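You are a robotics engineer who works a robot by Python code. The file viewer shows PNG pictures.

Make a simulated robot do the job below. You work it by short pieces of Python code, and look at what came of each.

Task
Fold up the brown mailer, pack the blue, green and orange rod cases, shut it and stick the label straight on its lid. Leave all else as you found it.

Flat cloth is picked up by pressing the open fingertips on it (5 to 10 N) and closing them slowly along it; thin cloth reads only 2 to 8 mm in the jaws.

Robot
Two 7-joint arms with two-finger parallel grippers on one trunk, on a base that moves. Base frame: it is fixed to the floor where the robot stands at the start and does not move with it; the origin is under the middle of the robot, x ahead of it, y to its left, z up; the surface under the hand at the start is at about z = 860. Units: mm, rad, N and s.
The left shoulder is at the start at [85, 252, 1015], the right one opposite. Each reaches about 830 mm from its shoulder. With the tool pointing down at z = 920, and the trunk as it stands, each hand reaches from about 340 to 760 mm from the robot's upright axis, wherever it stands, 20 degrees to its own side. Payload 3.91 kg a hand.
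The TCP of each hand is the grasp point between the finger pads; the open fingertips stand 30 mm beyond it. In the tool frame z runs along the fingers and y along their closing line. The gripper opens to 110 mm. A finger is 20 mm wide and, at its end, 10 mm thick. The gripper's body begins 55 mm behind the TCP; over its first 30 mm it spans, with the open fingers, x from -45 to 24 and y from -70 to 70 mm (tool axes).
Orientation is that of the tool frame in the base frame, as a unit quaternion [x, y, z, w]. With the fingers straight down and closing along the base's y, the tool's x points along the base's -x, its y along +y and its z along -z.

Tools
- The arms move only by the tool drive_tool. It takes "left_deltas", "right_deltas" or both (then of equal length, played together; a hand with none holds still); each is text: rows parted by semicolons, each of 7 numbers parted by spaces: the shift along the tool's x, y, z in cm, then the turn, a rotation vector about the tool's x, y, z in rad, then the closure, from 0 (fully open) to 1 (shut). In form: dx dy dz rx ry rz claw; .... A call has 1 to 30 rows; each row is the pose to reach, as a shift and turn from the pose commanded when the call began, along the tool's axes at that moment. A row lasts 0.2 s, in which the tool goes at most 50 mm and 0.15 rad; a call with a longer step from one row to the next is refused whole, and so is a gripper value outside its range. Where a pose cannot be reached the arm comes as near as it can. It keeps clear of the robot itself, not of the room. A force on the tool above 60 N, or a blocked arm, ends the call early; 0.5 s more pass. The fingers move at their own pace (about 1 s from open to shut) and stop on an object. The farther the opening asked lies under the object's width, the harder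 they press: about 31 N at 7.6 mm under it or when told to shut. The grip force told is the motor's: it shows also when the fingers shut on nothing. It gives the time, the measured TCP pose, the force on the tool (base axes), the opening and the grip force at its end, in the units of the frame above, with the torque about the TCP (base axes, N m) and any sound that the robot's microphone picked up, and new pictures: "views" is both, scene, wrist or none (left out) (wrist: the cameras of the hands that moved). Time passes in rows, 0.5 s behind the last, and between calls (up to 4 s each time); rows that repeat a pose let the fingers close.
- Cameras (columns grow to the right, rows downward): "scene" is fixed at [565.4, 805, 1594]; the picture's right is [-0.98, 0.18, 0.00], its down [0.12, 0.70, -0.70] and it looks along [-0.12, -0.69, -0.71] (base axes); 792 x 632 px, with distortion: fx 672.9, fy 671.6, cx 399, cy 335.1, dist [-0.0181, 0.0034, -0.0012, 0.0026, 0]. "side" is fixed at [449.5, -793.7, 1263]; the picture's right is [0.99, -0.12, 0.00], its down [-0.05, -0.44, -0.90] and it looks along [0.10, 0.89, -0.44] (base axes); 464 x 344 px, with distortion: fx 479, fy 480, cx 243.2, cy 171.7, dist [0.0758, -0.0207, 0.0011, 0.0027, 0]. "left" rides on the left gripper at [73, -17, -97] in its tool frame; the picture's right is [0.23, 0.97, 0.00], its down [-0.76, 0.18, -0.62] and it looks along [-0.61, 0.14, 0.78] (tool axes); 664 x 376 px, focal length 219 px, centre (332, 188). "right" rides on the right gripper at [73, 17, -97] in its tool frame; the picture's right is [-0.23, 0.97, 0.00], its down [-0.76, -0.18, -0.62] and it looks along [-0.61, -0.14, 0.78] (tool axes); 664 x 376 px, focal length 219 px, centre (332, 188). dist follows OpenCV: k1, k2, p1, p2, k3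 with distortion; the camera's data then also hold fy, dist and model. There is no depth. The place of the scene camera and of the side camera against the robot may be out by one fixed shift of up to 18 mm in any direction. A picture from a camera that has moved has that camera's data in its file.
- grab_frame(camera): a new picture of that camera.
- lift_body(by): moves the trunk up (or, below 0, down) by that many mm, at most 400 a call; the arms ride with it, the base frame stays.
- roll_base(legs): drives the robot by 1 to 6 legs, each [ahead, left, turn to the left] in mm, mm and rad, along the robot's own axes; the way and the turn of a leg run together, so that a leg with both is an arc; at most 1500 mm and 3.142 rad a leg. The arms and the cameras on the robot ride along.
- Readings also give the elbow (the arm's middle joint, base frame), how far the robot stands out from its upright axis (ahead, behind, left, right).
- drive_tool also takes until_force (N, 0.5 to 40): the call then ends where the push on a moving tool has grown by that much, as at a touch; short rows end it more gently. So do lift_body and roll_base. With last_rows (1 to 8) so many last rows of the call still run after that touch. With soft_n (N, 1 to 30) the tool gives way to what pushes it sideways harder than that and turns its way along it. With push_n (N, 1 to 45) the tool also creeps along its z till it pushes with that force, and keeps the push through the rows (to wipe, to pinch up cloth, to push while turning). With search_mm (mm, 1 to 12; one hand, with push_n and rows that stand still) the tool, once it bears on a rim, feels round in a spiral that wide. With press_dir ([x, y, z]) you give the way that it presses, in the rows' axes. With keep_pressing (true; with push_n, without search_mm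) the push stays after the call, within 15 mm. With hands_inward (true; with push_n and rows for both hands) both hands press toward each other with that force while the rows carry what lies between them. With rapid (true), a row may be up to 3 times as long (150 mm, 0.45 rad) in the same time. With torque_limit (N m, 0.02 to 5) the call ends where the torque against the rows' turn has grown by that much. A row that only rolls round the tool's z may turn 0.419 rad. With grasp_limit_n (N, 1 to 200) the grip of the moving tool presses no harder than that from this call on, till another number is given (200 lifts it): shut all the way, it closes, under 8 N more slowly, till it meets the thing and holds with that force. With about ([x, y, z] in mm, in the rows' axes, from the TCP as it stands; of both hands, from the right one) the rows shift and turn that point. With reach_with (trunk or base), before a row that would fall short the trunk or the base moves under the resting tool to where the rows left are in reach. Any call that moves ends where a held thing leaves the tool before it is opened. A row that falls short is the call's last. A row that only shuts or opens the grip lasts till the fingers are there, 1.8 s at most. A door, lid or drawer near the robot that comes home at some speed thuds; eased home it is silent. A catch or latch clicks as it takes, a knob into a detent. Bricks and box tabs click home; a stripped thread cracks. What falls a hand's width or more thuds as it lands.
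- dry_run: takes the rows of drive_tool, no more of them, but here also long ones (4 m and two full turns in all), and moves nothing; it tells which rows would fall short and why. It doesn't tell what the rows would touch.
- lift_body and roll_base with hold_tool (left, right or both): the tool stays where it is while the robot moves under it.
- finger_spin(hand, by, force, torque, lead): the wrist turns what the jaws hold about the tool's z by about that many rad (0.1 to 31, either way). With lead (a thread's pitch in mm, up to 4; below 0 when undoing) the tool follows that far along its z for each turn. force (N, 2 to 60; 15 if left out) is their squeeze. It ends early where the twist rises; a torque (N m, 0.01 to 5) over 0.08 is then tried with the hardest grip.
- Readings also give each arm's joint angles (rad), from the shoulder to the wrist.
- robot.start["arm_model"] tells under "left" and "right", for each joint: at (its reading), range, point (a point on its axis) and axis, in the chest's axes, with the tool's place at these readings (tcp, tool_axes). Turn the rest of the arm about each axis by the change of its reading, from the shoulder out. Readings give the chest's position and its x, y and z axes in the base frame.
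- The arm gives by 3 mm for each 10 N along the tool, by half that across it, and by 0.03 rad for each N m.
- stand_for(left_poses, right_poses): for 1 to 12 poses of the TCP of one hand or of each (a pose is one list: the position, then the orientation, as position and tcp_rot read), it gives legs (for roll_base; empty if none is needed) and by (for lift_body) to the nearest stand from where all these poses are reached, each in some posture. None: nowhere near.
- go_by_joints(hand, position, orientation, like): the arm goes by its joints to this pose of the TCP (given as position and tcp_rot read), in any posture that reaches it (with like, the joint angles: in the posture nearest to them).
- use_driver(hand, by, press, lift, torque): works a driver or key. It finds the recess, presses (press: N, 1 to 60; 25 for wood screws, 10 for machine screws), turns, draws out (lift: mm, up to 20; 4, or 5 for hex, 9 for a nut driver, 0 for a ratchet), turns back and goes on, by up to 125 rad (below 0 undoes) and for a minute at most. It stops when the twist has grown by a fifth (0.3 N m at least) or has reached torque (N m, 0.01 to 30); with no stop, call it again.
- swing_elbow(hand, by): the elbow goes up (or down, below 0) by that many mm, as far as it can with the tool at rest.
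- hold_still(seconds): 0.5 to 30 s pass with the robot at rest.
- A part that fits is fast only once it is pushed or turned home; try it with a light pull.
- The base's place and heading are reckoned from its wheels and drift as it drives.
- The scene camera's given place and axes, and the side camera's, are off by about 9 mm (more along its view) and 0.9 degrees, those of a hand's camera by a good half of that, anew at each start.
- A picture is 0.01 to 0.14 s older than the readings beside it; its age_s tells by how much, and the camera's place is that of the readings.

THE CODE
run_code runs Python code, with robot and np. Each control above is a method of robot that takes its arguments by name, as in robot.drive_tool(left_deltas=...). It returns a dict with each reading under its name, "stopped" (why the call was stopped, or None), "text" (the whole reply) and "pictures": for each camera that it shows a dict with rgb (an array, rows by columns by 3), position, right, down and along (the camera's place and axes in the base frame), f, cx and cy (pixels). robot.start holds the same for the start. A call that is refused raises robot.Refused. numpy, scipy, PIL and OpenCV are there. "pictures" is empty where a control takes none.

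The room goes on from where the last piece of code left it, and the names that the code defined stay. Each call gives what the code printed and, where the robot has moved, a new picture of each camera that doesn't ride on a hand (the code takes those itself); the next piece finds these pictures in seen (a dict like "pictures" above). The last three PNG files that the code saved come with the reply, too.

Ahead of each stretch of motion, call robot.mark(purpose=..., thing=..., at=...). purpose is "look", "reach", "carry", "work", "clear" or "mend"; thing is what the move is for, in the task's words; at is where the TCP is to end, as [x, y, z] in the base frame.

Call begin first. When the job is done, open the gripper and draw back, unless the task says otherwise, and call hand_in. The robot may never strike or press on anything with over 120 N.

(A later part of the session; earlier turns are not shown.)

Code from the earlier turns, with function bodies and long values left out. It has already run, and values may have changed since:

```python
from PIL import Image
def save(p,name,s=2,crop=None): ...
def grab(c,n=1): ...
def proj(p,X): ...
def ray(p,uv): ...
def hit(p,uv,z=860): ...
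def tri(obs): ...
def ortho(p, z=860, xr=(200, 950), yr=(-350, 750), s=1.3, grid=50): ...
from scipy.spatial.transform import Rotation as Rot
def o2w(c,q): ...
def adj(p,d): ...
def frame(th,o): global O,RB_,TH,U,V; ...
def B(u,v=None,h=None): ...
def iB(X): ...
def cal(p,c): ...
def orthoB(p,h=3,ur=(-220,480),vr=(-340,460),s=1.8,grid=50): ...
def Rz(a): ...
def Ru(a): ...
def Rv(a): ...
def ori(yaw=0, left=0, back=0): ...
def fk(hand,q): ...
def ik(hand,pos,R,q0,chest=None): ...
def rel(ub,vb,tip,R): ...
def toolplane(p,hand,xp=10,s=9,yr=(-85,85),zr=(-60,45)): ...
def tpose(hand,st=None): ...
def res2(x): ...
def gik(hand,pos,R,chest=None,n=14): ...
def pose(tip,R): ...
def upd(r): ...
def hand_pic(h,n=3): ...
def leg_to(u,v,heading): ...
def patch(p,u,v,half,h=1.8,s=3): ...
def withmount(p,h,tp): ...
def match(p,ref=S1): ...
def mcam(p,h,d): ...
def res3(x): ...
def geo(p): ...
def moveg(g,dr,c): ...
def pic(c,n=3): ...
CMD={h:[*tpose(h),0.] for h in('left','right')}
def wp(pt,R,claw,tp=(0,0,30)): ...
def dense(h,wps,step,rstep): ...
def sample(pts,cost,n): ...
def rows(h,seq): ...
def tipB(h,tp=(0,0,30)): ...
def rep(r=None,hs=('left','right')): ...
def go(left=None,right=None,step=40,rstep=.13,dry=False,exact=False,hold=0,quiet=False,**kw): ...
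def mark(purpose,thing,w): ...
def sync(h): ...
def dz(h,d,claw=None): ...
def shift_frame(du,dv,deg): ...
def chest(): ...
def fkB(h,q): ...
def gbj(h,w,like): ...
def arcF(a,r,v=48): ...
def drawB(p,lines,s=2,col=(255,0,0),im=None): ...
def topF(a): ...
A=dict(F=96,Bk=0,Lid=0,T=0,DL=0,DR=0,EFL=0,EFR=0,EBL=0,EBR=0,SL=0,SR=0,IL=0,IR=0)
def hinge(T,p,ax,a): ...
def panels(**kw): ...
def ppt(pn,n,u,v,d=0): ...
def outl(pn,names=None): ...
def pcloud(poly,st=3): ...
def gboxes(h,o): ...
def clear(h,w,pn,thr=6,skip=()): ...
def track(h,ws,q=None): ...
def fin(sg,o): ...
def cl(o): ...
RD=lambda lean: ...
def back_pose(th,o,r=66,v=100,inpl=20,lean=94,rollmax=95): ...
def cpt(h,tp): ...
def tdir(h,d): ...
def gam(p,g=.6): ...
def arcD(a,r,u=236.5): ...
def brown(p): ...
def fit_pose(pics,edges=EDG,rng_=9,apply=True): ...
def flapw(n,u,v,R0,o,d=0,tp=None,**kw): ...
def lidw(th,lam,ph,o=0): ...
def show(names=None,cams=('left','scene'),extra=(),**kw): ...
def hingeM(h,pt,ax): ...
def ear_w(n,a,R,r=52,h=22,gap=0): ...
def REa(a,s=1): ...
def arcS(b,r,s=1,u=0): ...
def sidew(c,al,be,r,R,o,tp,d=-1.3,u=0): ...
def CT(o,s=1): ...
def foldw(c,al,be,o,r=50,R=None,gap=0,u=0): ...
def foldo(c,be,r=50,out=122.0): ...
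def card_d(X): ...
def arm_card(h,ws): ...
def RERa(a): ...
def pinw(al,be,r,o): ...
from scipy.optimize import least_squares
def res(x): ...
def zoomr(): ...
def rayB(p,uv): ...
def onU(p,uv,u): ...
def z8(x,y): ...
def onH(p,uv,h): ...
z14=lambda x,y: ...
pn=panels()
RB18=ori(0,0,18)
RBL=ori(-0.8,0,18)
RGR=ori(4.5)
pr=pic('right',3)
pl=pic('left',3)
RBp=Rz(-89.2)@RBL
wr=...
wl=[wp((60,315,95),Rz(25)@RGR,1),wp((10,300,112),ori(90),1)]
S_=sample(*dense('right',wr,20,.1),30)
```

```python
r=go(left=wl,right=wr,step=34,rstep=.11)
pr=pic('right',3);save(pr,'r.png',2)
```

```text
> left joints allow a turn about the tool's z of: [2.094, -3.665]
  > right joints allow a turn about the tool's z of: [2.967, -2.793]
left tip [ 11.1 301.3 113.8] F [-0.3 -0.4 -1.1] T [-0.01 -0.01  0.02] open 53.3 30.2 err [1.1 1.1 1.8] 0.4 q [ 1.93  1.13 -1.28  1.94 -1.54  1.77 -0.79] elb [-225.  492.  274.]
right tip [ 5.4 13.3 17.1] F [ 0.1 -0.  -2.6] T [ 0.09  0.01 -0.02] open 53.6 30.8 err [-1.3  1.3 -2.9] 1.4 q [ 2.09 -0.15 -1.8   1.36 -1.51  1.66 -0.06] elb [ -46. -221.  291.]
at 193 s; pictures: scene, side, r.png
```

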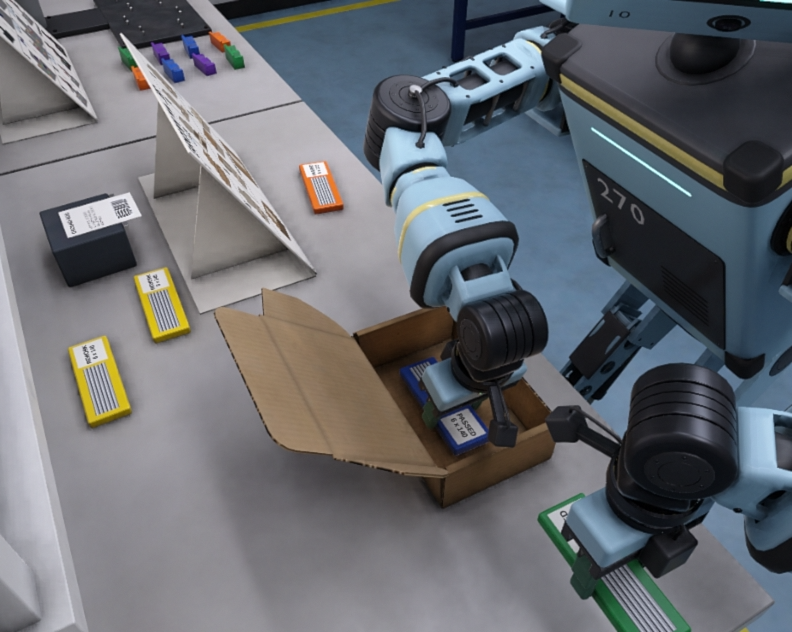

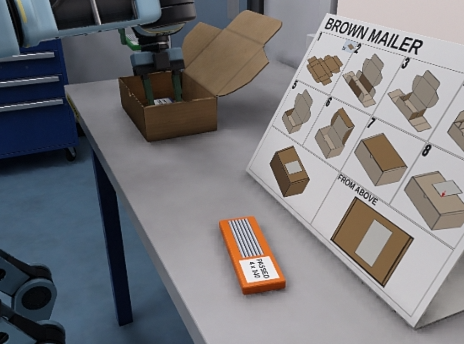

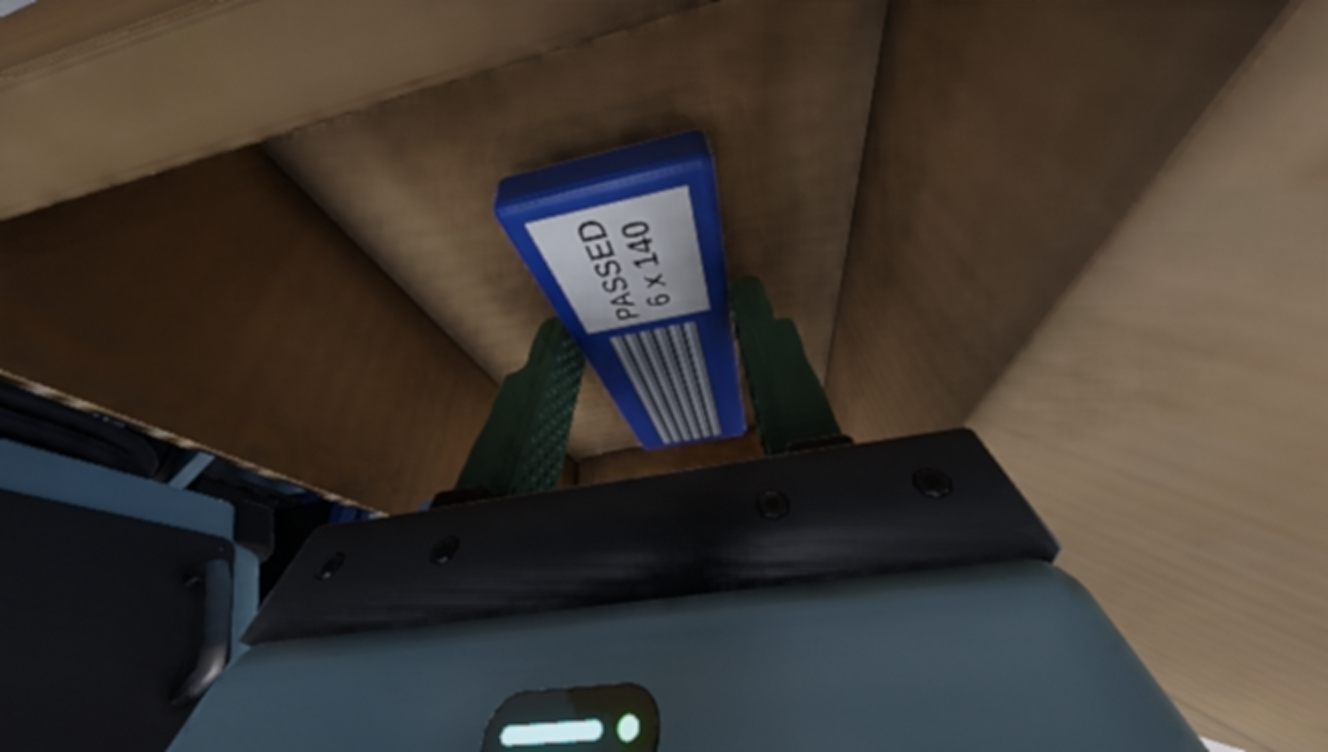

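```python
r=go(right=[wp((6,12,15),RBp,1),wp((6,12,11.5),RBp,1)],exact=True)
r=go(right=[wp((6,12,11.5),RBp,cl(70))],exact=True)
ROR=ori(-100.5)
wr=[wp((6,14,60),RBp,cl(70)),wp((2,0,104),ori(-90,0,0)@np.eye(3) if False else Rz(-90)@ori(0,0,12),cl(72)),wp((-10,-160,108),Rz(-93)@ori(0,0,6),cl(76)),wp((-40,-440,85),ROR,cl(80)),wp((-46,-553,48),ROR,cl(80))]
Sr=sample(*dense('right',wr,38,.12),20)
wl=[wp((6,200,112),ori(90),1),wp((5,10,106),ori(90),1),wp((5,-5,70),ori(90),1),wp((5,-5,28),ori(90),1)]
Sl=[tuple(CMD['left'])]*4+sample(*dense('left',wl,30,.12),16)
print([round(iB(a[0])[1]-iB(b[0])[1]) for a,b in zip(Sl,Sr)])
print([c for c in(clear('right',w,pn,thr=7) for w in Sr) if c],[c for c in(clear('left',w,pn,thr=7) for w in Sl) if c])
print(arm_card('right',wr))
go(left=Sl,right=Sr,exact=True,dry=True);
```

```text
> right joints allow a turn about the tool's z of: [2.967, -2.793]
right tip [ 4.2 12.2 13.3] F [ 0.7  0.8 -1.1] T [-0.03  0.02  0.  ] open 53.6 31.2 err [-2.5  0.3  1.8] 1.5 q [ 2.08 -0.15 -1.81  1.35 -1.52  1.66 -0.06] elb [ -46. -217.  289.]
  > right joints allow a turn about the tool's z of: [2.967, -2.793]
right tip [ 4.4 12.4 12.8] F [ 0.2 -0.5  0. ] T [ 0.02  0.   -0.02] open 69.5 0.0 err [-2.2  0.4  1.3] 1.0 q [ 2.08 -0.15 -1.81  1.35 -1.51  1.66 -0.06] elb [ -48. -216.  289.]
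[277, 283, 297, 330, 340, 350, 360, 370, 380, 389, 399, 409, 419, 428, 438, 448, 464, 487, 516, 548]
[] []
[(392, 198, 0), (371, 189, 0), (233, 163, 0), (171, 196, 0), (158, 201, 0)]
20 rows every row is in reach
at 195 s; pictures: scene, side
```

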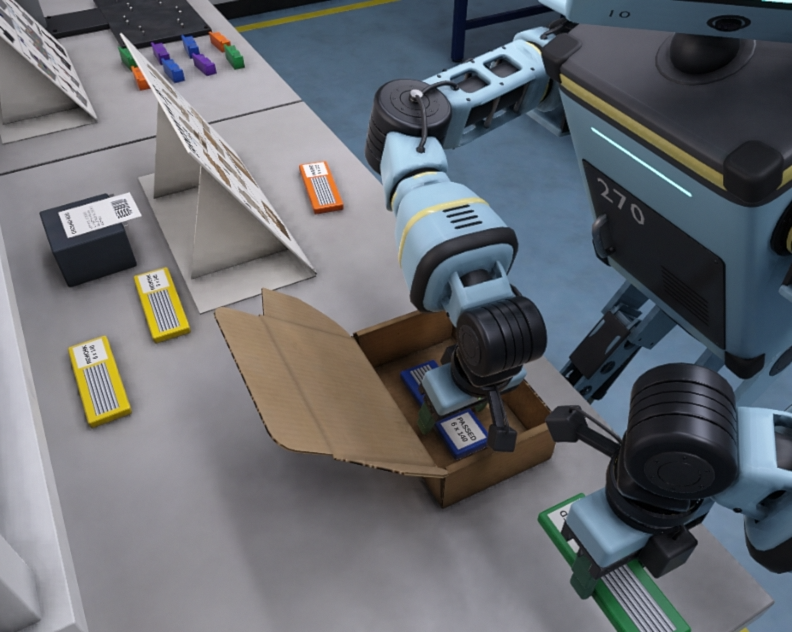

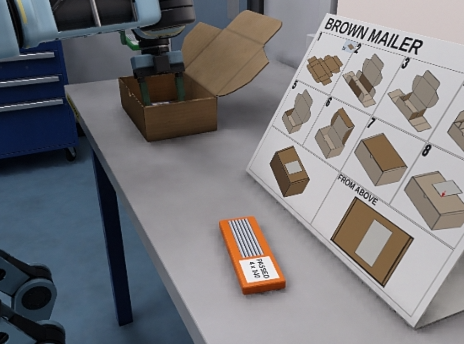

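```python
mark('carry','green rod case',Sl[-1])
r=go(left=Sl,right=Sr,exact=True)
pr=pic('right',5);pl=pic('left',3)
Image.fromarray(orthoB(pr,12,(-130,40),(-660,-460),4,25)).save('o1.png');save(pl,'l.png',2)
```

```text
> left joints allow a turn about the tool's z of: [2.793, -3.142]
  > right joints allow a turn about the tool's z of: [4.014, -1.92]
left tip [ 5.8 -4.  29. ] F [ 0.5  0.  -1.3] T [ 0.01 -0.   -0.01] open 53.3 31.1 err [0.9 0.9 1. ] 0.3 q [ 1.9   0.36 -1.49  1.82 -1.69  1.63 -0.15] elb [-66. 296. 236.]
right tip [ -46.6 -550.4   47.4] F [ 0.4 -0.7  0.5] T [ 0.    0.01 -0.01] open 79.5 0.2 err [-1.1  2.6 -0.6] 1.3 q [ 2.12  1.62 -1.69  1.98 -1.59  1.53 -1.02] elb [-346. -640.  273.]
at 199 s; pictures: scene, side, o1.png, l.png
```

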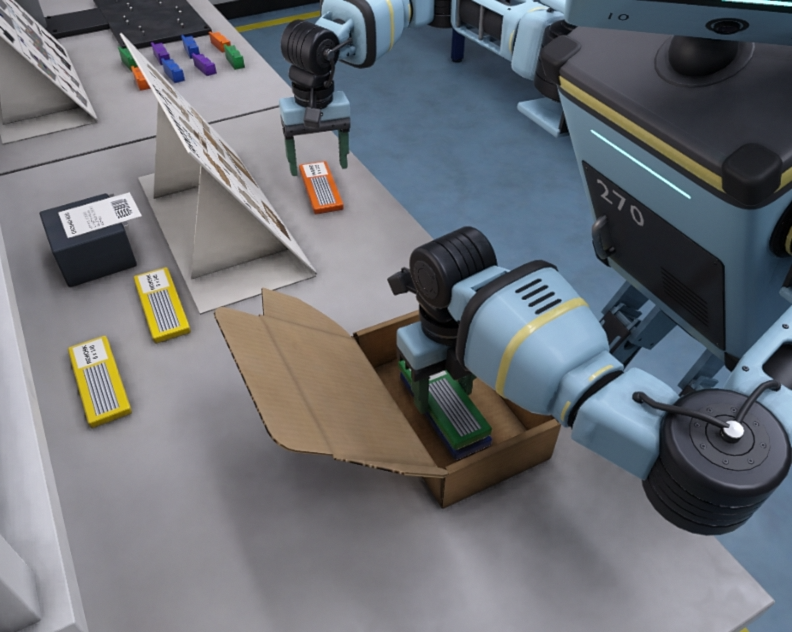

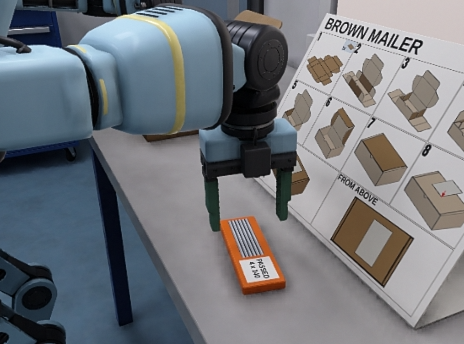

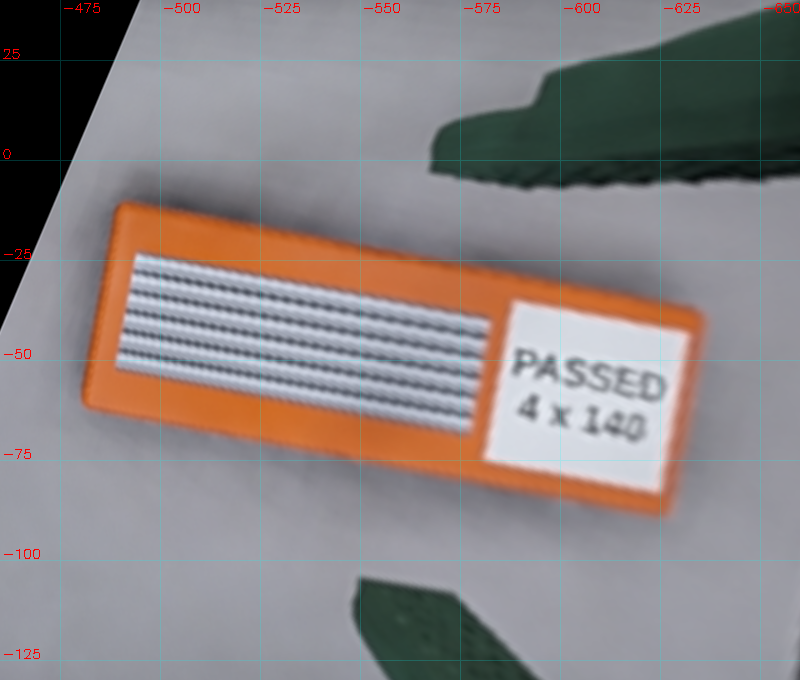

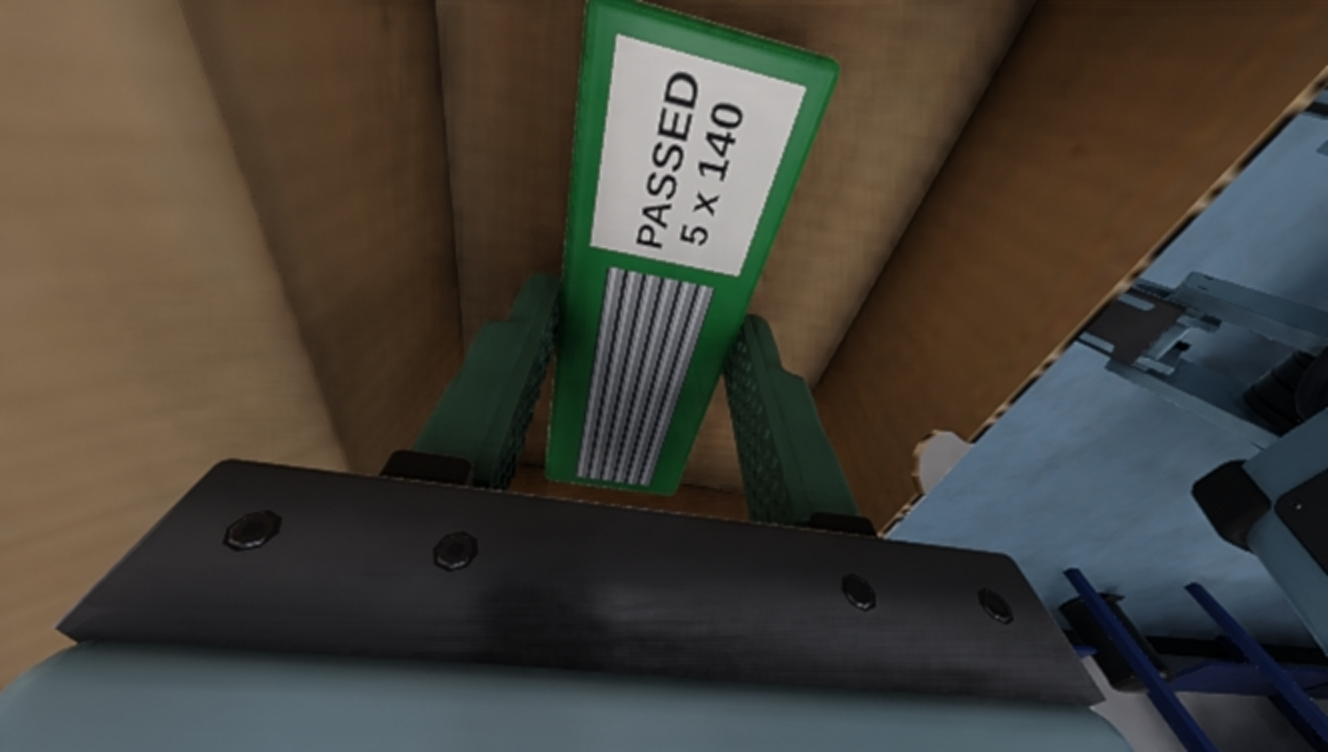

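```python
ROR=ori(-100.7)
wr=[wp((-48.5,-559,30),ROR,cl(76)),wp((-48.5,-560,14),ROR,cl(74)),wp((-48.5,-560,5),ROR,cl(72)),wp((-48.5,-560,2),ROR,cl(70))]
wl=[wp((5,-5,h),ori(90),1) for h in(24,20.5,18,16.5)]
mark('reach','orange rod case',wr[-1])
r=go(left=wl,right=wr,exact=True)
```

```text
> left joints allow a turn about the tool's z of: [2.793, -3.142]
  > right joints allow a turn about the tool's z of: [4.014, -1.92]
left tip [ 5.1 -2.9 20.8] F [ 0.5 -1.4  2.2] T [-0.01 -0.07 -0.01] open 53.3 30.3 err [0.2 2.  4.3] 0.4 q [ 1.88  0.36 -1.5   1.82 -1.71  1.62 -0.15] elb [-64. 294. 231.]
right tip [ -45.6 -559.2    2.3] F [ 0.4 -0.2 -0.3] T [ 0.01 -0.01  0.  ] open 69.7 0.1 err [2.4 0.8 0.3] 1.1 q [ 2.03  1.61 -1.74  1.94 -1.64  1.4  -1.03] elb [-342. -639.  275.]
at 200 s; pictures: scene, side
```

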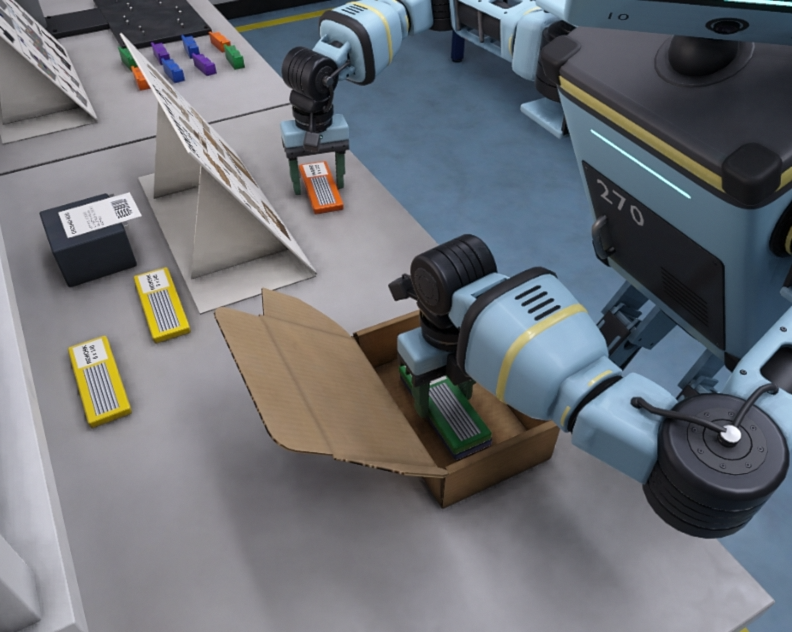

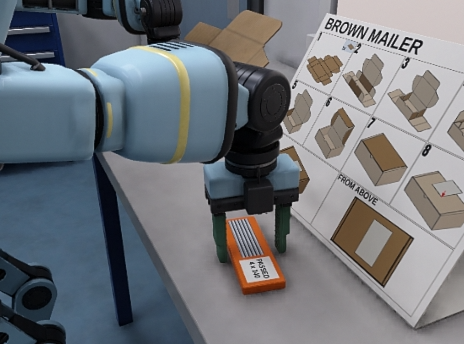

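```python
mark('reach','orange rod case',wr[-1])
r=go(left=[wp((5,-5,18),ori(90),cl(70))],right=[wp((-50.5,-560,2.5),ROR,1)],exact=True,hold=1)
ps=pic('scene',6)
im=drawB(gam(ps,.85),outl(panels(),['DL','DR','Lid','T','Bk','F','SL','SR']),s=3)
Image.fromarray(im[800:1600,550:1750]).save('s.png')
print({h:[(j['range']) for j in robot.start['arm_model'][h]['joints']] if 'joints' in robot.start['arm_model'][h] else robot.start['arm_model'][h].keys() for h in('left','right')})
```

```text
> left joints allow a turn about the tool's z of: [2.793, -3.142]
  > right joints allow a turn about the tool's z of: [4.014, -1.92]
left tip [ 5.8 -2.5 18.4] F [-0.1  0.3  0.5] T [ 0.02 -0.01  0.01] open 70.1 0.1 err [0.9 2.4 0.4] 0.4 q [ 1.88  0.36 -1.5   1.82 -1.71  1.62 -0.15] elb [-67. 296. 232.]
right tip [ -47.9 -560.     4.5] F [0.5 0.4 0.4] T [-0.06 -0.01  0.01] open 53.5 30.2 err [ 2.1 -0.1  2. ] 1.1 q [ 2.03  1.61 -1.74  1.94 -1.64  1.4  -1.03] elb [-345. -640.  272.]
{'left': dict_keys(['at', 'range', 'point', 'axis', 'slides', 'tcp', 'tool_axes']), 'right': dict_keys(['at', 'range', 'point', 'axis', 'slides', 'tcp', 'tool_axes'])}
at 201 s; pictures: scene, side, s.png
```

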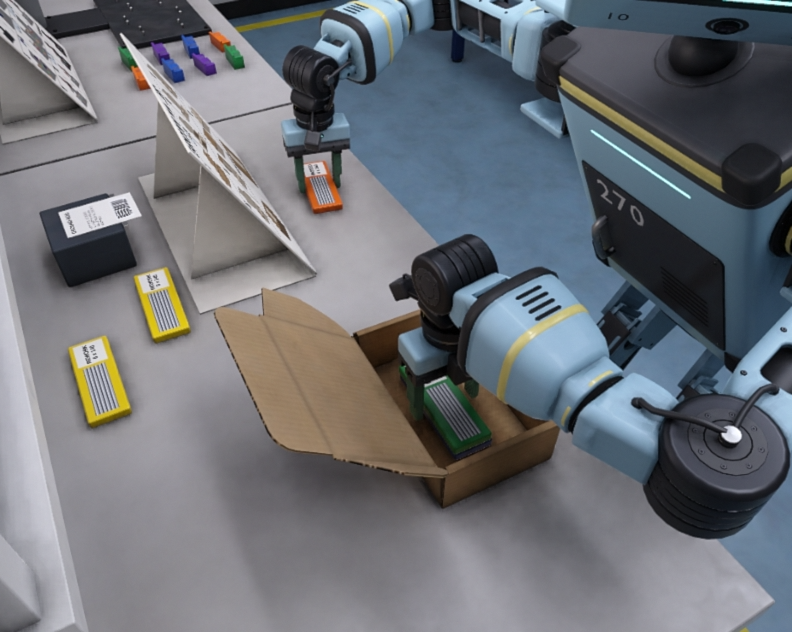

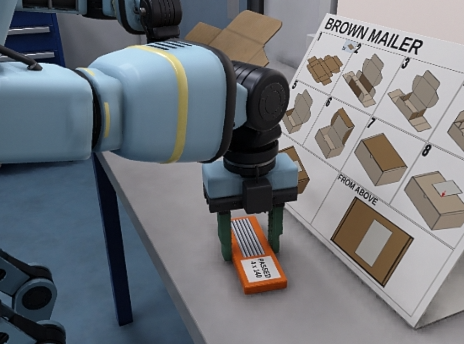

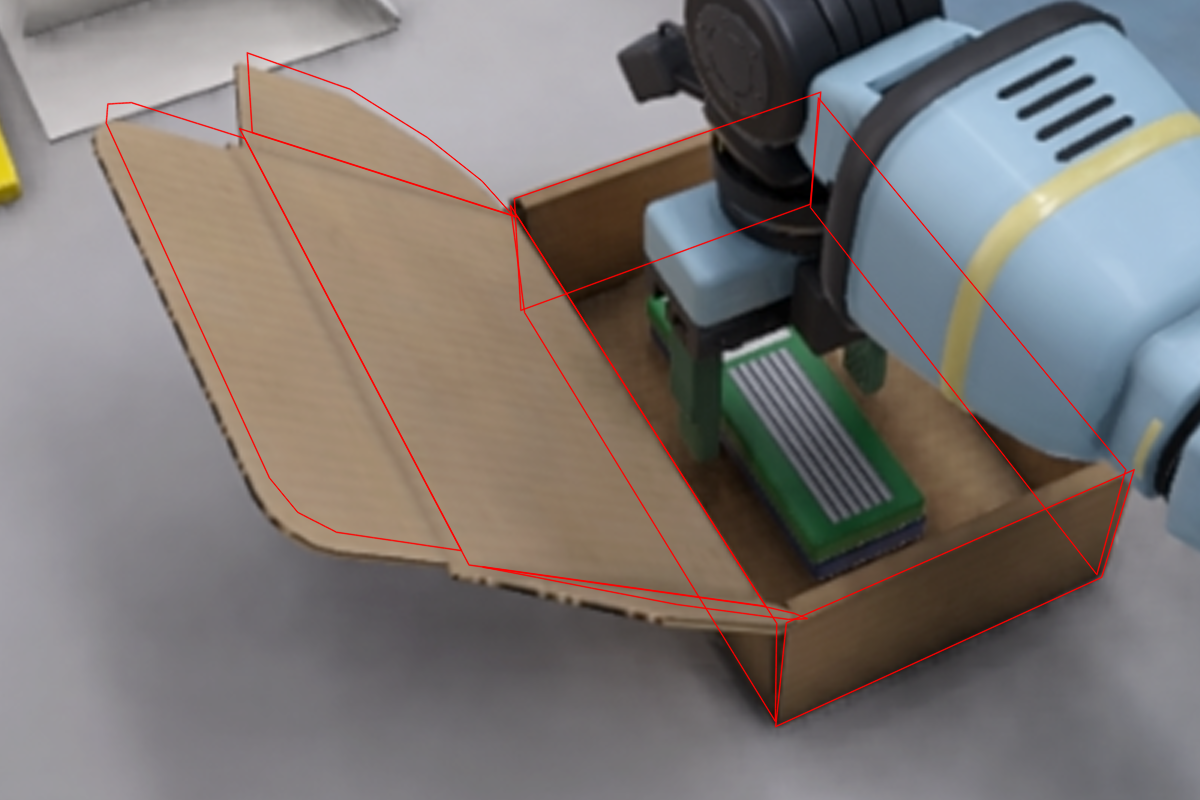

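```python
def res(x):
    pn=panels(Lid=x[0],DR=x[1],T=x[2]);f=lambda n,u,v:np.array(proj(ps,B(ppt(pn,n,u,v)))).ravel()*3-[550,800]
    return np.r_[f('Lid',299,-110)-[227,147],f('Lid',299,110)-[452,573],f('DR',270,-172)-[237,66],f('T',367,-85)-[94,143]]
s=least_squares(res,[-48,0,0]);print(s.x,res(s.x).round(1))
A['Lid'],A['DR'],A['T']=[round(float(a),1) for a in s.x]
print(robot.start['arm_model']['left']['range'],robot.start['arm_model']['right']['range'])
pn=panels();print(ppt(pn,'T',299,104),ppt(pn,'T',367,85))
def tuckR(sg,tilt):
    # tool in the flat tuck's frame: z to -v, y along +-h ; tilt: wrist toward the tuck's free edge
    z=np.array([-np.sin(np.radians(tilt)),-np.cos(np.radians(tilt)),0]);y=np.array([0,0,sg*1.]);return np.c_[np.cross(y,z),y,z]
def tw(lam,tau,o,sg=1,tilt=10,x=44,v=80,Bk=None,**k):
    bk=A['Bk'] if Bk is None else Bk
    return flapw('T',299+x,v,tuckR(sg,tilt),o,Lid=lam+90-bk,T=tau,Bk=bk,**k)
lam0=A['Lid']+A['Bk']-90;print(lam0)
for sg in(1,-1):
    pre=[wp((5,10,110),ori(90),cl(60)),wp((20,160,190),ori(70,25),cl(50))]
    wA=tw(lam0,A['T'],40,sg,v=125)
    seq=pre+[wA,tw(lam0,A['T'],40,sg)]+[tw(l,t,0,sg) for l,t in((-40,20),(-28,45),(-15,70),(-3,95),(5,114))]
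    S_=sample(*dense('left',seq,30,.1),60)
    T_=list(track('left',S_));print(sg,'x',(RB_.T@wA[1])[:,0].round(2))
    for t in T_[::5]+[T_[-1]]:print('  ',t)
```

```text
[-47.901  -1.363   1.479] [ 0.8 -5.   2.1  6.8 -0.7 -0.4 -2.4 -1.6]
[[-1.15192, 2.96706], [-0.40143, 2.56563], [-2.56563, 2.56563], [0.03491, 2.51327], [-2.86234, 2.86234], [-2.00713, 2.00713], [-3.00197, 3.00197]] [[-1.15192, 2.96706], [-0.40143, 2.56563], [-2.56563, 2.56563], [0.03491, 2.51327], [-2.86234, 2.86234], [-2.00713, 2.00713], [-3.00197, 3.00197]]
[196.227 104.    168.501] [247.858  85.    212.754]
-50.9
1 x [ 0.75 -0.17  0.64]
   (array([ 1.94,  0.36, -1.5 ,  1.83, -1.65,  1.63, -0.14]), np.float64(0.0), array([-66., 299., 250.]))
   (array([ 1.96,  0.63, -1.23,  1.95, -1.49,  1.7 , -0.41]), np.float64(0.0), array([-103.,  380.,  267.]))
   (array([ 1.77,  0.86, -0.88,  1.81, -1.28,  1.72, -0.9 ]), np.float64(0.0), array([-158.,  443.,  235.]))
   (array([ 1.77,  0.71, -0.91,  1.37, -1.1 ,  1.71, -0.85]), np.float64(0.0), array([-127.,  408.,  226.]))
   (array([ 1.8 ,  0.52, -0.91,  0.87, -0.93,  1.75, -0.8 ]), np.float64(0.0), array([-93., 355., 224.]))
   (array([ 1.9 ,  0.26, -0.87,  0.19, -0.82,  1.81, -0.77]), np.float64(11.7), array([-59., 273., 251.]))
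   (array([ 1.76,  0.39, -0.83,  0.71, -0.8 ,  1.56, -0.8 ]), np.float64(0.0), array([-77., 314., 211.]))
   (array([ 1.64,  0.56, -0.77,  1.16, -0.85,  1.35, -1.04]), np.float64(0.0), array([-110.,  367.,  184.]))
   (array([ 1.51,  0.67, -0.68,  1.47, -0.91,  1.19, -1.33]), np.float64(0.0), array([-143.,  400.,  162.]))
   (array([ 1.35,  0.75, -0.57,  1.72, -0.96,  1.05, -1.69]), np.float64(0.0), array([-178.,  422.,  136.]))
   (array([ 1.16,  0.78, -0.45,  1.89, -0.99,  0.96, -2.13]), np.float64(0.0), array([-212.,  430.,  106.]))
   (array([ 0.98,  0.74, -0.32,  1.97, -1.01,  0.94, -2.62]), np.float64(0.0), array([-242.,  421.,   71.]))
   (array([ 0.84,  0.54, -0.13,  1.98, -1.12,  1.11, -2.97]), np.float64(0.0), array([-257.,  371.,   20.]))
-1 x [-0.75  0.17 -0.64]
   (array([ 1.95,  0.36, -1.5 ,  1.83, -1.64,  1.63, -0.14]), np.float64(0.0), array([-66., 300., 251.]))
   (array([ 1.93,  0.69, -1.17,  1.96, -1.47,  1.7 , -0.5 ]), np.float64(0.0), array([-115.,  397.,  260.]))
   (array([ 1.74,  0.89, -0.85,  1.88, -1.36,  1.61, -1.14]), np.float64(0.0), array([-170.,  452.,  230.]))
   (array([ 1.62,  0.89, -0.79,  1.76, -1.34,  1.36, -1.73]), np.float64(0.0), array([-176.,  452.,  206.]))
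   (array([ 1.54,  0.78, -0.71,  1.51, -1.18,  1.27, -2.43]), np.float64(0.0), array([-159.,  426.,  177.]))
   (array([ 1.44,  0.27, -0.03,  1.13, -1.57,  1.75, -2.97]), np.float64(14.9), array([-104.,  296.,  123.]))
   (array([ 1.44,  0.18, -0.02,  1.17, -1.57,  1.68, -2.97]), np.float64(96.1), array([-99., 269., 118.]))
   (array([ 1.38,  0.38, -0.27,  1.6 , -1.57,  1.38, -2.97]), np.float64(130.3), array([-122.,  325.,  111.]))
   (array([ 2.39,  0.71, -2.17,  1.33, -2.83, -1.06, -1.91]), np.float64(0.0), array([-132.,  406.,  355.]))
   (array([ 2.44,  0.88, -2.16,  1.64, -2.83, -0.83, -2.46]), np.float64(0.0), array([-172.,  447.,  354.]))
   (array([ 2.41,  1.01, -2.11,  1.85, -2.83, -0.69, -2.97]), np.float64(12.4), array([-202.,  475.,  336.]))
   (array([ 2.69,  1.01, -2.31,  2.  , -2.83, -0.55, -2.97]), np.float64(114.1), array([-225.,  476.,  380.]))
   (array([ 2.94,  0.94, -2.46,  2.16, -2.83, -0.29, -2.97]), np.float64(192.4), array([-241.,  461.,  430.]))
at 201 s; pictures: none, as the robot has not moved
```

```python
def tw(lam,tau,o,x=42,v=82,tilt=7,Bk=None,bias=0):
    bk=A['Bk'] if Bk is None else Bk
    w=flapw('T',299+x,v,tuckR(-1,tilt),o,Lid=lam+90-bk,T=tau,Bk=bk)
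    l=np.radians(lam);return (w[0]+RB_@np.array([np.sin(l),0,-np.cos(l)])*bias,w[1],w[2])
wA=tw(lam0,A['T'],44,v=116)
wl=[wp((5,-2,70),ori(90),cl(70)),wp((5,20,115),ori(100),cl(64)),wp((20,130,170),ori(160,15),cl(56)),wp((70,185,220),ori(230,40),cl(50)),wp((150,160,235),ori(285,68),cl(46)),wA]
Sl=sample(*dense('left',wl,40,.14),36)
T_=list(track('left',Sl))
for t in T_[::4]+[T_[-1]]:print('  ',t)
print([c for c in(clear('left',w,pn,thr=10) for w in Sl) if c])
print(dense('left',wl,40,.14)[1][-1])
seq=[wA,tw(lam0,A['T'],44)]+[tw(l,t,0,Bk=b) for l,t,b in((-40,22,90),(-28,45,91),(-15,70,91),(-3,92,91),(6,108,91))]
q=T_[-1][0]
for t in track('left',seq,q):print('  ',t)
for (l,t) in((-3,92),(6,108)):print(clear('left',tw(l,t,2.5,Bk=91),panels(Lid=l-1,Bk=91,T=t),thr=6,skip=('T',)))
```

```text
(array([ 1.96,  0.35, -1.49,  1.83, -1.63,  1.64, -0.13]), np.float64(0.0), array([-65., 297., 255.]))
   (array([ 2.03,  0.51, -1.35,  1.88, -1.47,  1.73,  0.21]), np.float64(0.0), array([-83., 346., 282.]))
   (array([ 1.96,  0.68, -1.19,  1.91, -1.42,  1.74,  0.55]), np.float64(0.0), array([-114.,  396.,  268.]))
   (array([ 1.91,  0.8 , -1.07,  1.86, -1.35,  1.73,  0.88]), np.float64(0.0), array([-140.,  428.,  260.]))
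   (array([ 1.89,  0.86, -1.02,  1.73, -1.22,  1.69,  1.19]), np.float64(0.0), array([-154.,  442.,  258.]))
   (array([ 1.87,  0.92, -0.99,  1.64, -1.12,  1.6 ,  1.52]), np.float64(0.0), array([-170.,  456.,  256.]))
   (array([ 1.87,  0.88, -1.03,  1.44, -0.96,  1.54,  1.8 ]), np.float64(0.0), array([-160.,  447.,  255.]))
   (array([ 1.87,  0.83, -1.1 ,  1.26, -0.77,  1.44,  2.07]), np.float64(0.0), array([-147.,  434.,  250.]))
   (array([ 1.85,  0.64, -1.16,  0.91, -0.58,  1.48,  2.28]), np.float64(0.0), array([-108.,  384.,  238.]))
   (array([ 1.89,  0.26, -1.03,  0.19, -0.62,  1.77,  2.37]), np.float64(5.2), array([-59., 270., 244.]))
[]
31.797836066482027
   (array([ 1.88,  0.26, -0.98,  0.19, -0.66,  1.77,  2.37]), np.float64(5.2), array([-59., 270., 244.]))
   (array([ 1.88,  0.21, -0.97,  0.2 , -0.68,  1.73,  2.38]), np.float64(0.6), array([-56., 254., 243.]))
   (array([ 1.74,  0.58, -1.02,  1.03, -0.58,  1.32,  2.11]), np.float64(0.0), array([-104.,  369.,  209.]))
   (array([ 1.66,  0.78, -0.99,  1.45, -0.6 ,  1.08,  1.64]), np.float64(0.0), array([-148.,  424.,  200.]))
   (array([ 1.48,  0.93, -0.87,  1.77, -0.63,  0.88,  1.05]), np.float64(0.0), array([-196.,  458.,  179.]))
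   (array([ 1.25,  0.98, -0.72,  1.93, -0.62,  0.79,  0.41]), np.float64(0.0), array([-233.,  470.,  151.]))
   (array([ 1.08,  0.96, -0.61,  1.98, -0.62,  0.8 , -0.09]), np.float64(0.0), array([-254.,  468.,  125.]))
[]
[('r-', 'DL', -2)]
at 201 s; pictures: none, as the robot has not moved
```

```python
import functools
tw0=tw
tw=functools.partial(tw0,x=36,tilt=1.5)
wA=tw(lam0,A['T'],46,v=116)
wl=[wp((5,-2,70),ori(90),cl(70)),wp((5,20,115),ori(100),cl(64)),wp((20,135,170),ori(160,15),cl(56)),wp((70,185,215),ori(230,40),cl(50)),wp((150,160,225),ori(285,68),cl(46)),wA]
N=30
Sl=sample(*dense('left',wl,40,.14),N)
print(list(track('left',Sl))[-1],[c for c in(clear('left',w,pn,thr=10) for w in Sl) if c])
wr=[wp((-48,-550,50),ROR,1),wp((-35,-440,105),Rz(3)@ROR,1),wp((-5,-200,118),ori(-91),1),wp((5,-25,112),ori(-90),1),wp((6,-4,75),ori(-90),1),wp((6,-4,42),ori(-90),1)]
Sr=sample(*dense('right',wr,40,.12),N)
print([round(iB(a[0])[1]-iB(b[0])[1]) for a,b in zip(Sl,Sr)])
print([c for c in(clear('right',w,pn,thr=7) for w in Sr) if c],arm_card('right',wr))
print(max(Rot.from_matrix(a[1]@b[1].T).magnitude() for a,b in zip(Sl[1:],Sl[:-1])))
print(clear('left',tw(6,95,2.5,Bk=91),panels(Lid=5,Bk=91,T=95),thr=8,skip=('T',)))
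go(left=Sl,right=Sr,exact=True,dry=True);
```

```text
(array([ 1.78,  0.43, -1.09,  0.55, -0.45,  1.55,  2.42]), np.float64(0.0), array([-80., 322., 212.])) []
[553, 564, 564, 562, 559, 556, 554, 551, 546, 537, 522, 507, 492, 477, 462, 448, 433, 418, 395, 371, 347, 322, 298, 273, 249, 220, 193, 174, 159, 150]
[] [(161, 202, 0), (177, 197, 0), (196, 154, 0), (312, 144, 0), (320, 146, 0), (312, 141, 0)]
0.14960516552437975
[('r-', 'DL', 2)]
30 rows left hand would fall short: row 24, 25, 26, 27, 28, 29, 30 (row 24: joint 7 at its end (1 is at the shoulder); short by 2.0 mm and 0.89 rad; another posture of the arm reaches the last pose; with reach_with the robot looks for a place from which the rows are in reach)
at 201 s; pictures: scene, side
```

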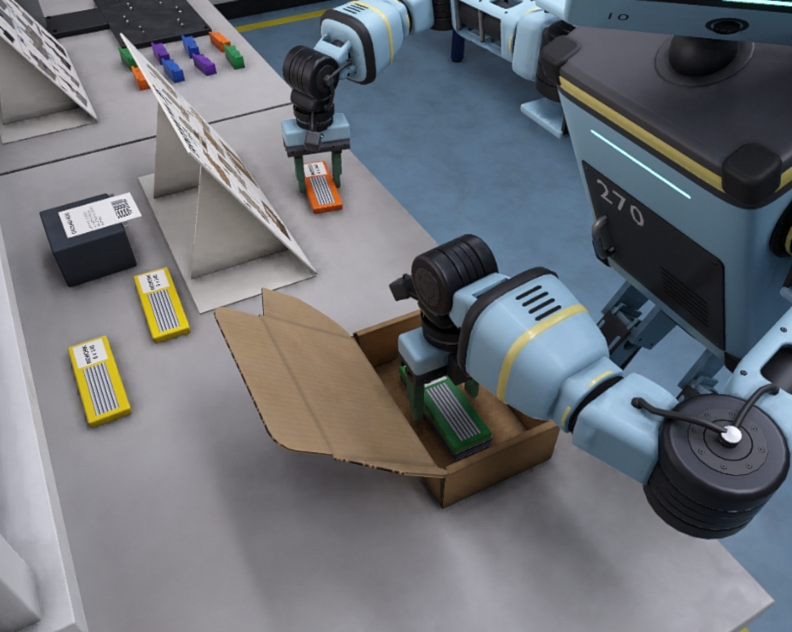

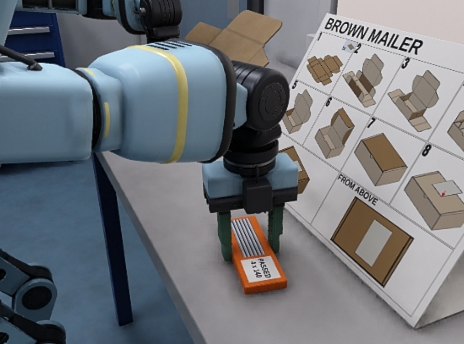

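```python
rows0=rows
def rows(h,S):
    out=[];prev=np.zeros(3)
    for l in rows0(h,S).split(';'):
        a=np.array(l.split(),float);v=a[3:6];n=np.linalg.norm(v)
        if n>1e-6:
            alt=v/n*(n-2*np.pi)
            if np.linalg.norm(alt-prev)<np.linalg.norm(v-prev):v=alt
        prev=v;a[3:6]=v;out.append(' '.join('%.4f'%x for x in a))
    return '; '.join(out)
go(left=Sl,right=Sr,exact=True,dry=True);
```

```text
30 rows every row is in reach
at 201 s; pictures: scene, side
```

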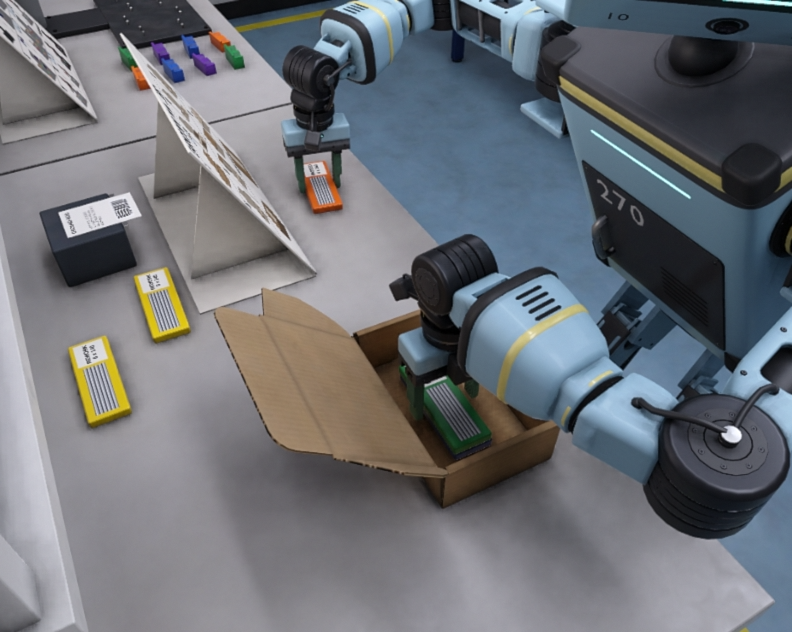

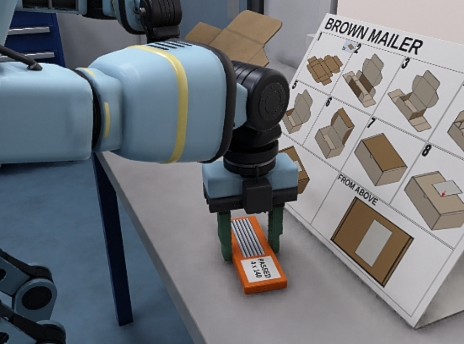

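```python
mark('carry','orange rod case',Sr[-1])
try:
    r=go(left=Sl,right=Sr,exact=True)
except robot.Refused as e:
    print('refused',e)
    Sl=sample(*dense('left',wl,40,.14),34);Sr=sample(*dense('right',wr,40,.12),34)
    r=go(left=Sl[:17],right=Sr[:17],exact=True,quiet=True);r=go(left=Sl[17:],right=Sr[17:],exact=True)
show(['T','Lid','DL'],cams=('left',))
pr=pic('right',3);save(pr,'r.png',1)
```

```text
> left joints allow a turn about the tool's z of: [5.411, -0.698]
  > right joints allow a turn about the tool's z of: [2.967, -2.967]
left tip [226.1 117.5 193.8] F [0.2 0.4 0.8] T [0.01 0.01 0.02] open 46.3 0.0 err [2.7 1.5 2. ] 0.3 q [ 1.81  0.41 -1.18  0.48 -0.38  1.58  2.39] elb [-77. 312. 222.]
right tip [ 2.6 -2.8 40.4] F [-0.2 -0.2 -1.5] T [ 0.    0.04 -0.01] open 53.5 30.7 err [-3.8  1.1 -1.6] 1.0 q [ 2.1   0.12 -1.71  1.66 -1.52  1.43 -0.02] elb [ -39. -308.  300.]
at 208 s; pictures: scene, side, left.png, r.png
```

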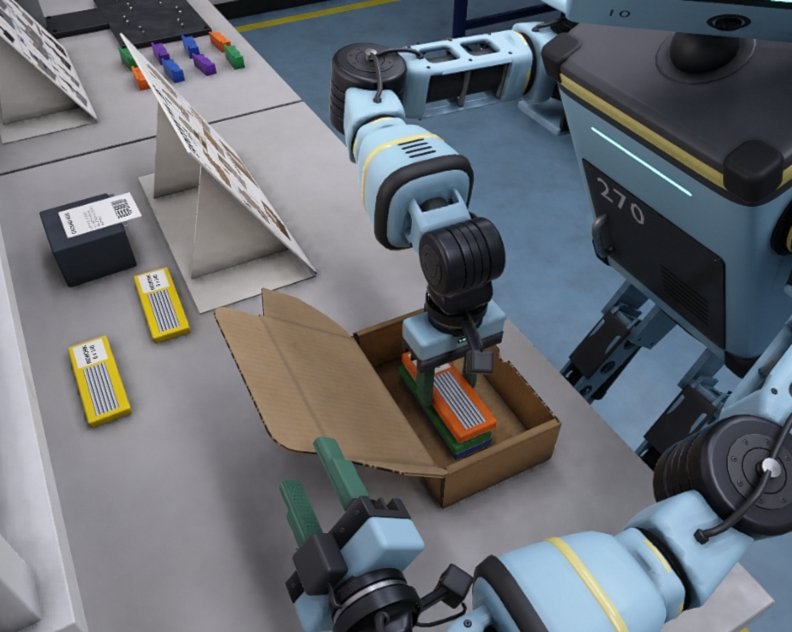

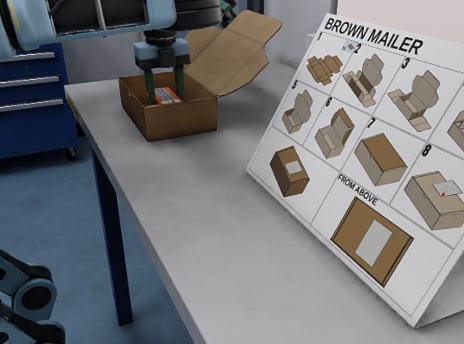

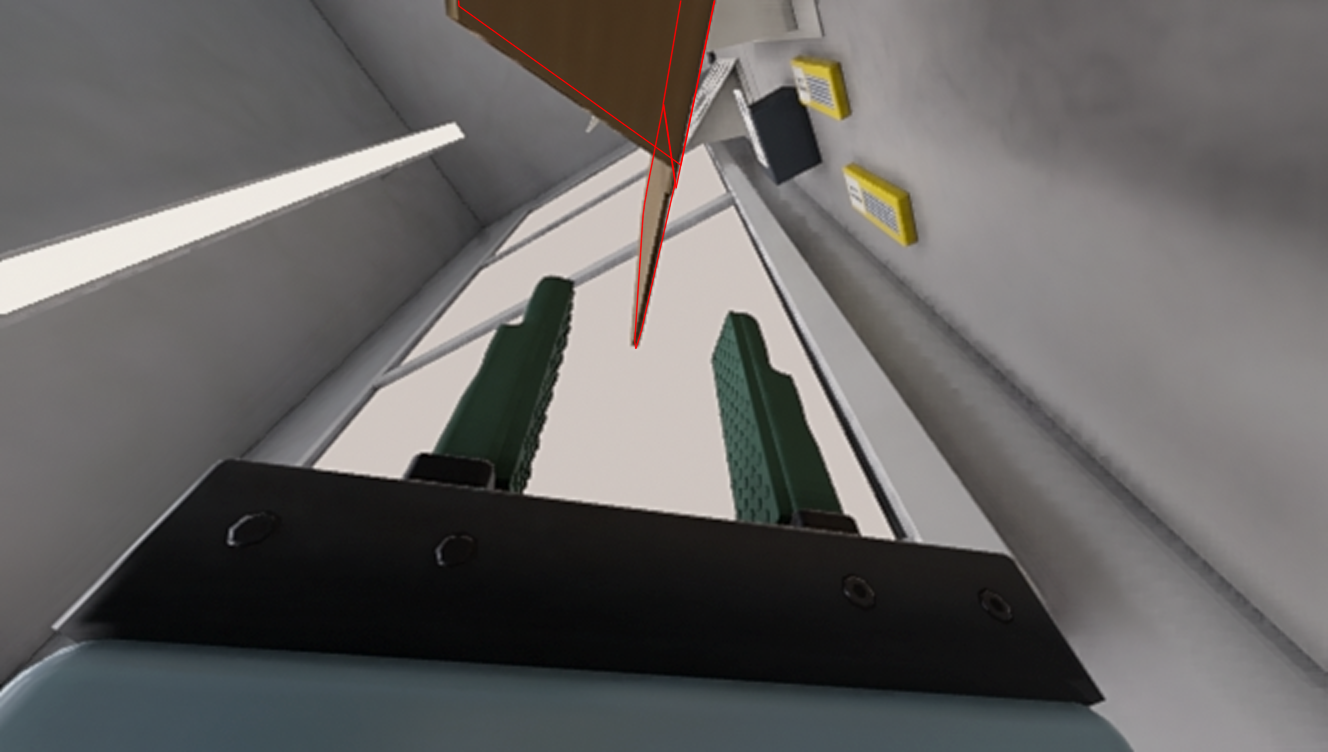

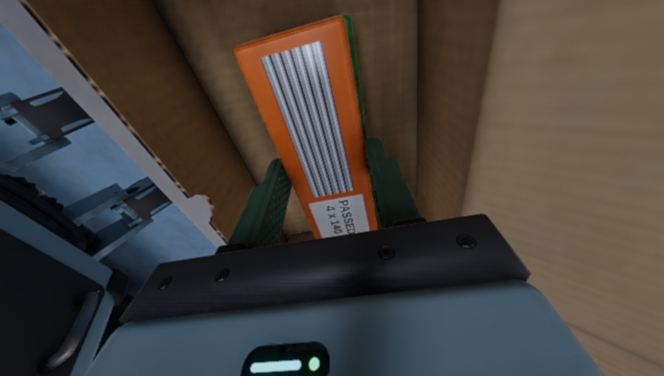

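```python
mark('carry','orange rod case',wp((8.5,-4,34),ori(-90),1))
r=go(left=[tw(lam0,A['T'],o,v=v,bias=2.5) for o,v in((40,104),(32,92),(24,83),(20,81))],right=[wp((8,-4,h),ori(-90),1) for h in(39,36.5,34.5,33.5)],exact=True)
RV={'right':ori(-45,-35),'left':ori(225,35)}
def PN(lam,**k):return panels(Bk=91,Lid=lam-1,**k)
def core(sg,o):return np.array([(x,sg*(o/2+y),25.5) for x in(-5.5,5.5) for y in(4.5,5.5)])
def vg(h,lam,ph,s,wf,o=None,gap=0,R=None,press=0):
    c='L' if h=='left' else 'R';sv=1 if h=='left' else -1;R=RV[h] if R is None else R
    pn=PN(lam,**{'D'+c:ph});nf=-pn['D'+c][0][:3,2];b=-pn['Lid'][0][:3,2]
    sg=-np.sign(R[:,1]@b)   # front finger's side
    C=ppt(pn,'D'+c,149+s,sv*(110+wf),-1.25);L0=ppt(pn,'Lid',200,0,-1.25)
    def pose(o):
        K=core(sg,o)@R.T;k=K[np.argmin(K@nf)];p=C+nf*(4.5+gap)-k
        Kb=core(-sg,o)@R.T+p;kb=Kb[np.argmin(Kb@b)];return p,(kb-L0)@b-4.5,kb
    if o is None:
        d1,d2=pose(40)[1],pose(60)[1];o=40+20*(-press-d1)/(d2-d1)
    p,d,kb=pose(o);vg.info=(round(o,1),round(d,1),kb.round())
    return (B(p),RB_@R,cl(o))
for h in('right','left'):
    c='L' if h=='left' else 'R'
    for lam,ph,s_,wf,o in((6,0,108,48,56),(6,30,108,46,56),(6,60,110,42,56),(6,97,114,36,None),(20,97,106,36,None),(36,96,98,36,None),(53,93,92,36,None)):
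        w=vg(h,lam,ph,s_,wf,o);print(h,lam,ph,vg.info,iB(w[0]).round(),clear(h,w,PN(lam,**{'D'+c:ph,'T':60}),thr=7),arm_card(h,[w]) if h=='right' else '')
```

```text
> left joints allow a turn about the tool's z of: [5.585, -0.698]
  > right joints allow a turn about the tool's z of: [2.967, -2.967]
left tip [220.7  81.6 191.5] F [-0.3 -0.2 -0.1] T [-0.02  0.03 -0.03] open 19.9 0.2 err [-0.7  0.6  1.1] 0.4 q [ 1.77  0.43 -1.17  0.65 -0.39  1.44  2.42] elb [-83. 321. 213.]
right tip [ 4.3 -3.6 33.4] F [1.8 1.8 2.3] T [-0.07  0.03  0.01] open 53.5 30.9 err [-4.1  0.4 -0.1] 0.9 q [ 2.09  0.12 -1.72  1.65 -1.53  1.42 -0.03] elb [ -37. -308.  297.]
right 6 0 (56, np.float64(49.2), array([ 116., -120.,  209.])) [  97. -156.  214.] [('f-', 'DR', 0)] [(107, 96, 0)]
right 6 30 (56, np.float64(25.4), array([  92., -114.,  206.])) [  73. -151.  212.] [('f-', 'DR', 0)] [(123, 112, 0)]
right 6 60 (56, np.float64(9.2), array([ 76., -98., 206.])) [  57. -135.  212.] [('f-', 'DR', 0)] [(142, 126, 0)]
right 6 97 (np.float64(47.6), np.float64(-0.0), array([ 67., -79., 207.])) [  50. -113.  214.] [('f+', 'Lid', 0), ('f+', 'T', 1), ('f-', 'DR', 0), ('r+', 'Lid', 4), ('r+', 'T', 4)] [(158, 135, 0)]
right 20 97 (np.float64(43.5), np.float64(0.0), array([ 41., -81., 182.])) [  27. -114.  190.] [('f+', 'Lid', 0), ('f-', 'DR', 0), ('r+', 'Lid', 6)] [(164, 141, 0)]
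right 36 96 (np.float64(43.0), np.float64(-0.0), array([ 24., -82., 153.])) [  10. -115.  161.] [('f+', 'Lid', 0), ('f-', 'DR', 0)] [(164, 140, 0)]
right 53 93 (np.float64(47.0), np.float64(0.0), array([ 19., -81., 123.])) [   3. -115.  130.] [('f+', 'Lid', 0), ('f-', 'DR', -1)] [(155, 133, 0)]
left 6 0 (56, np.float64(49.2), array([116., 120., 209.])) [ 97. 156. 214.] [('f-', 'DL', 0)] 
left 6 30 (56, np.float64(25.4), array([ 92., 114., 206.])) [ 73. 151. 212.] [('f-', 'DL', 0)] 
left 6 60 (56, np.float64(9.2), array([ 76.,  98., 206.])) [ 57. 135. 212.] [('f-', 'DL', 0)] 
left 6 97 (np.float64(47.6), np.float64(0.0), array([ 67.,  79., 207.])) [ 50. 113. 214.] [('f+', 'Lid', 0), ('f+', 'T', 1), ('f-', 'DL', -1), ('r+', 'Lid', 4), ('r+', 'T', 4)] 
left 20 97 (np.float64(43.5), np.float64(-0.0), array([ 41.,  81., 182.])) [ 27. 114. 190.] [('f+', 'Lid', 0), ('f-', 'DL', -1), ('r+', 'Lid', 7)] 
left 36 96 (np.float64(43.0), np.float64(-0.0), array([ 24.,  82., 153.])) [ 10. 115. 161.] [('f+', 'Lid', 0), ('f-', 'DL', -1)] 
left 53 93 (np.float64(47.0), np.float64(-0.0), array([ 19.,  81., 123.])) [  3. 115. 130.] [('f+', 'Lid', 0), ('f-', 'DL', 0)]
at 209 s; pictures: scene, side
```

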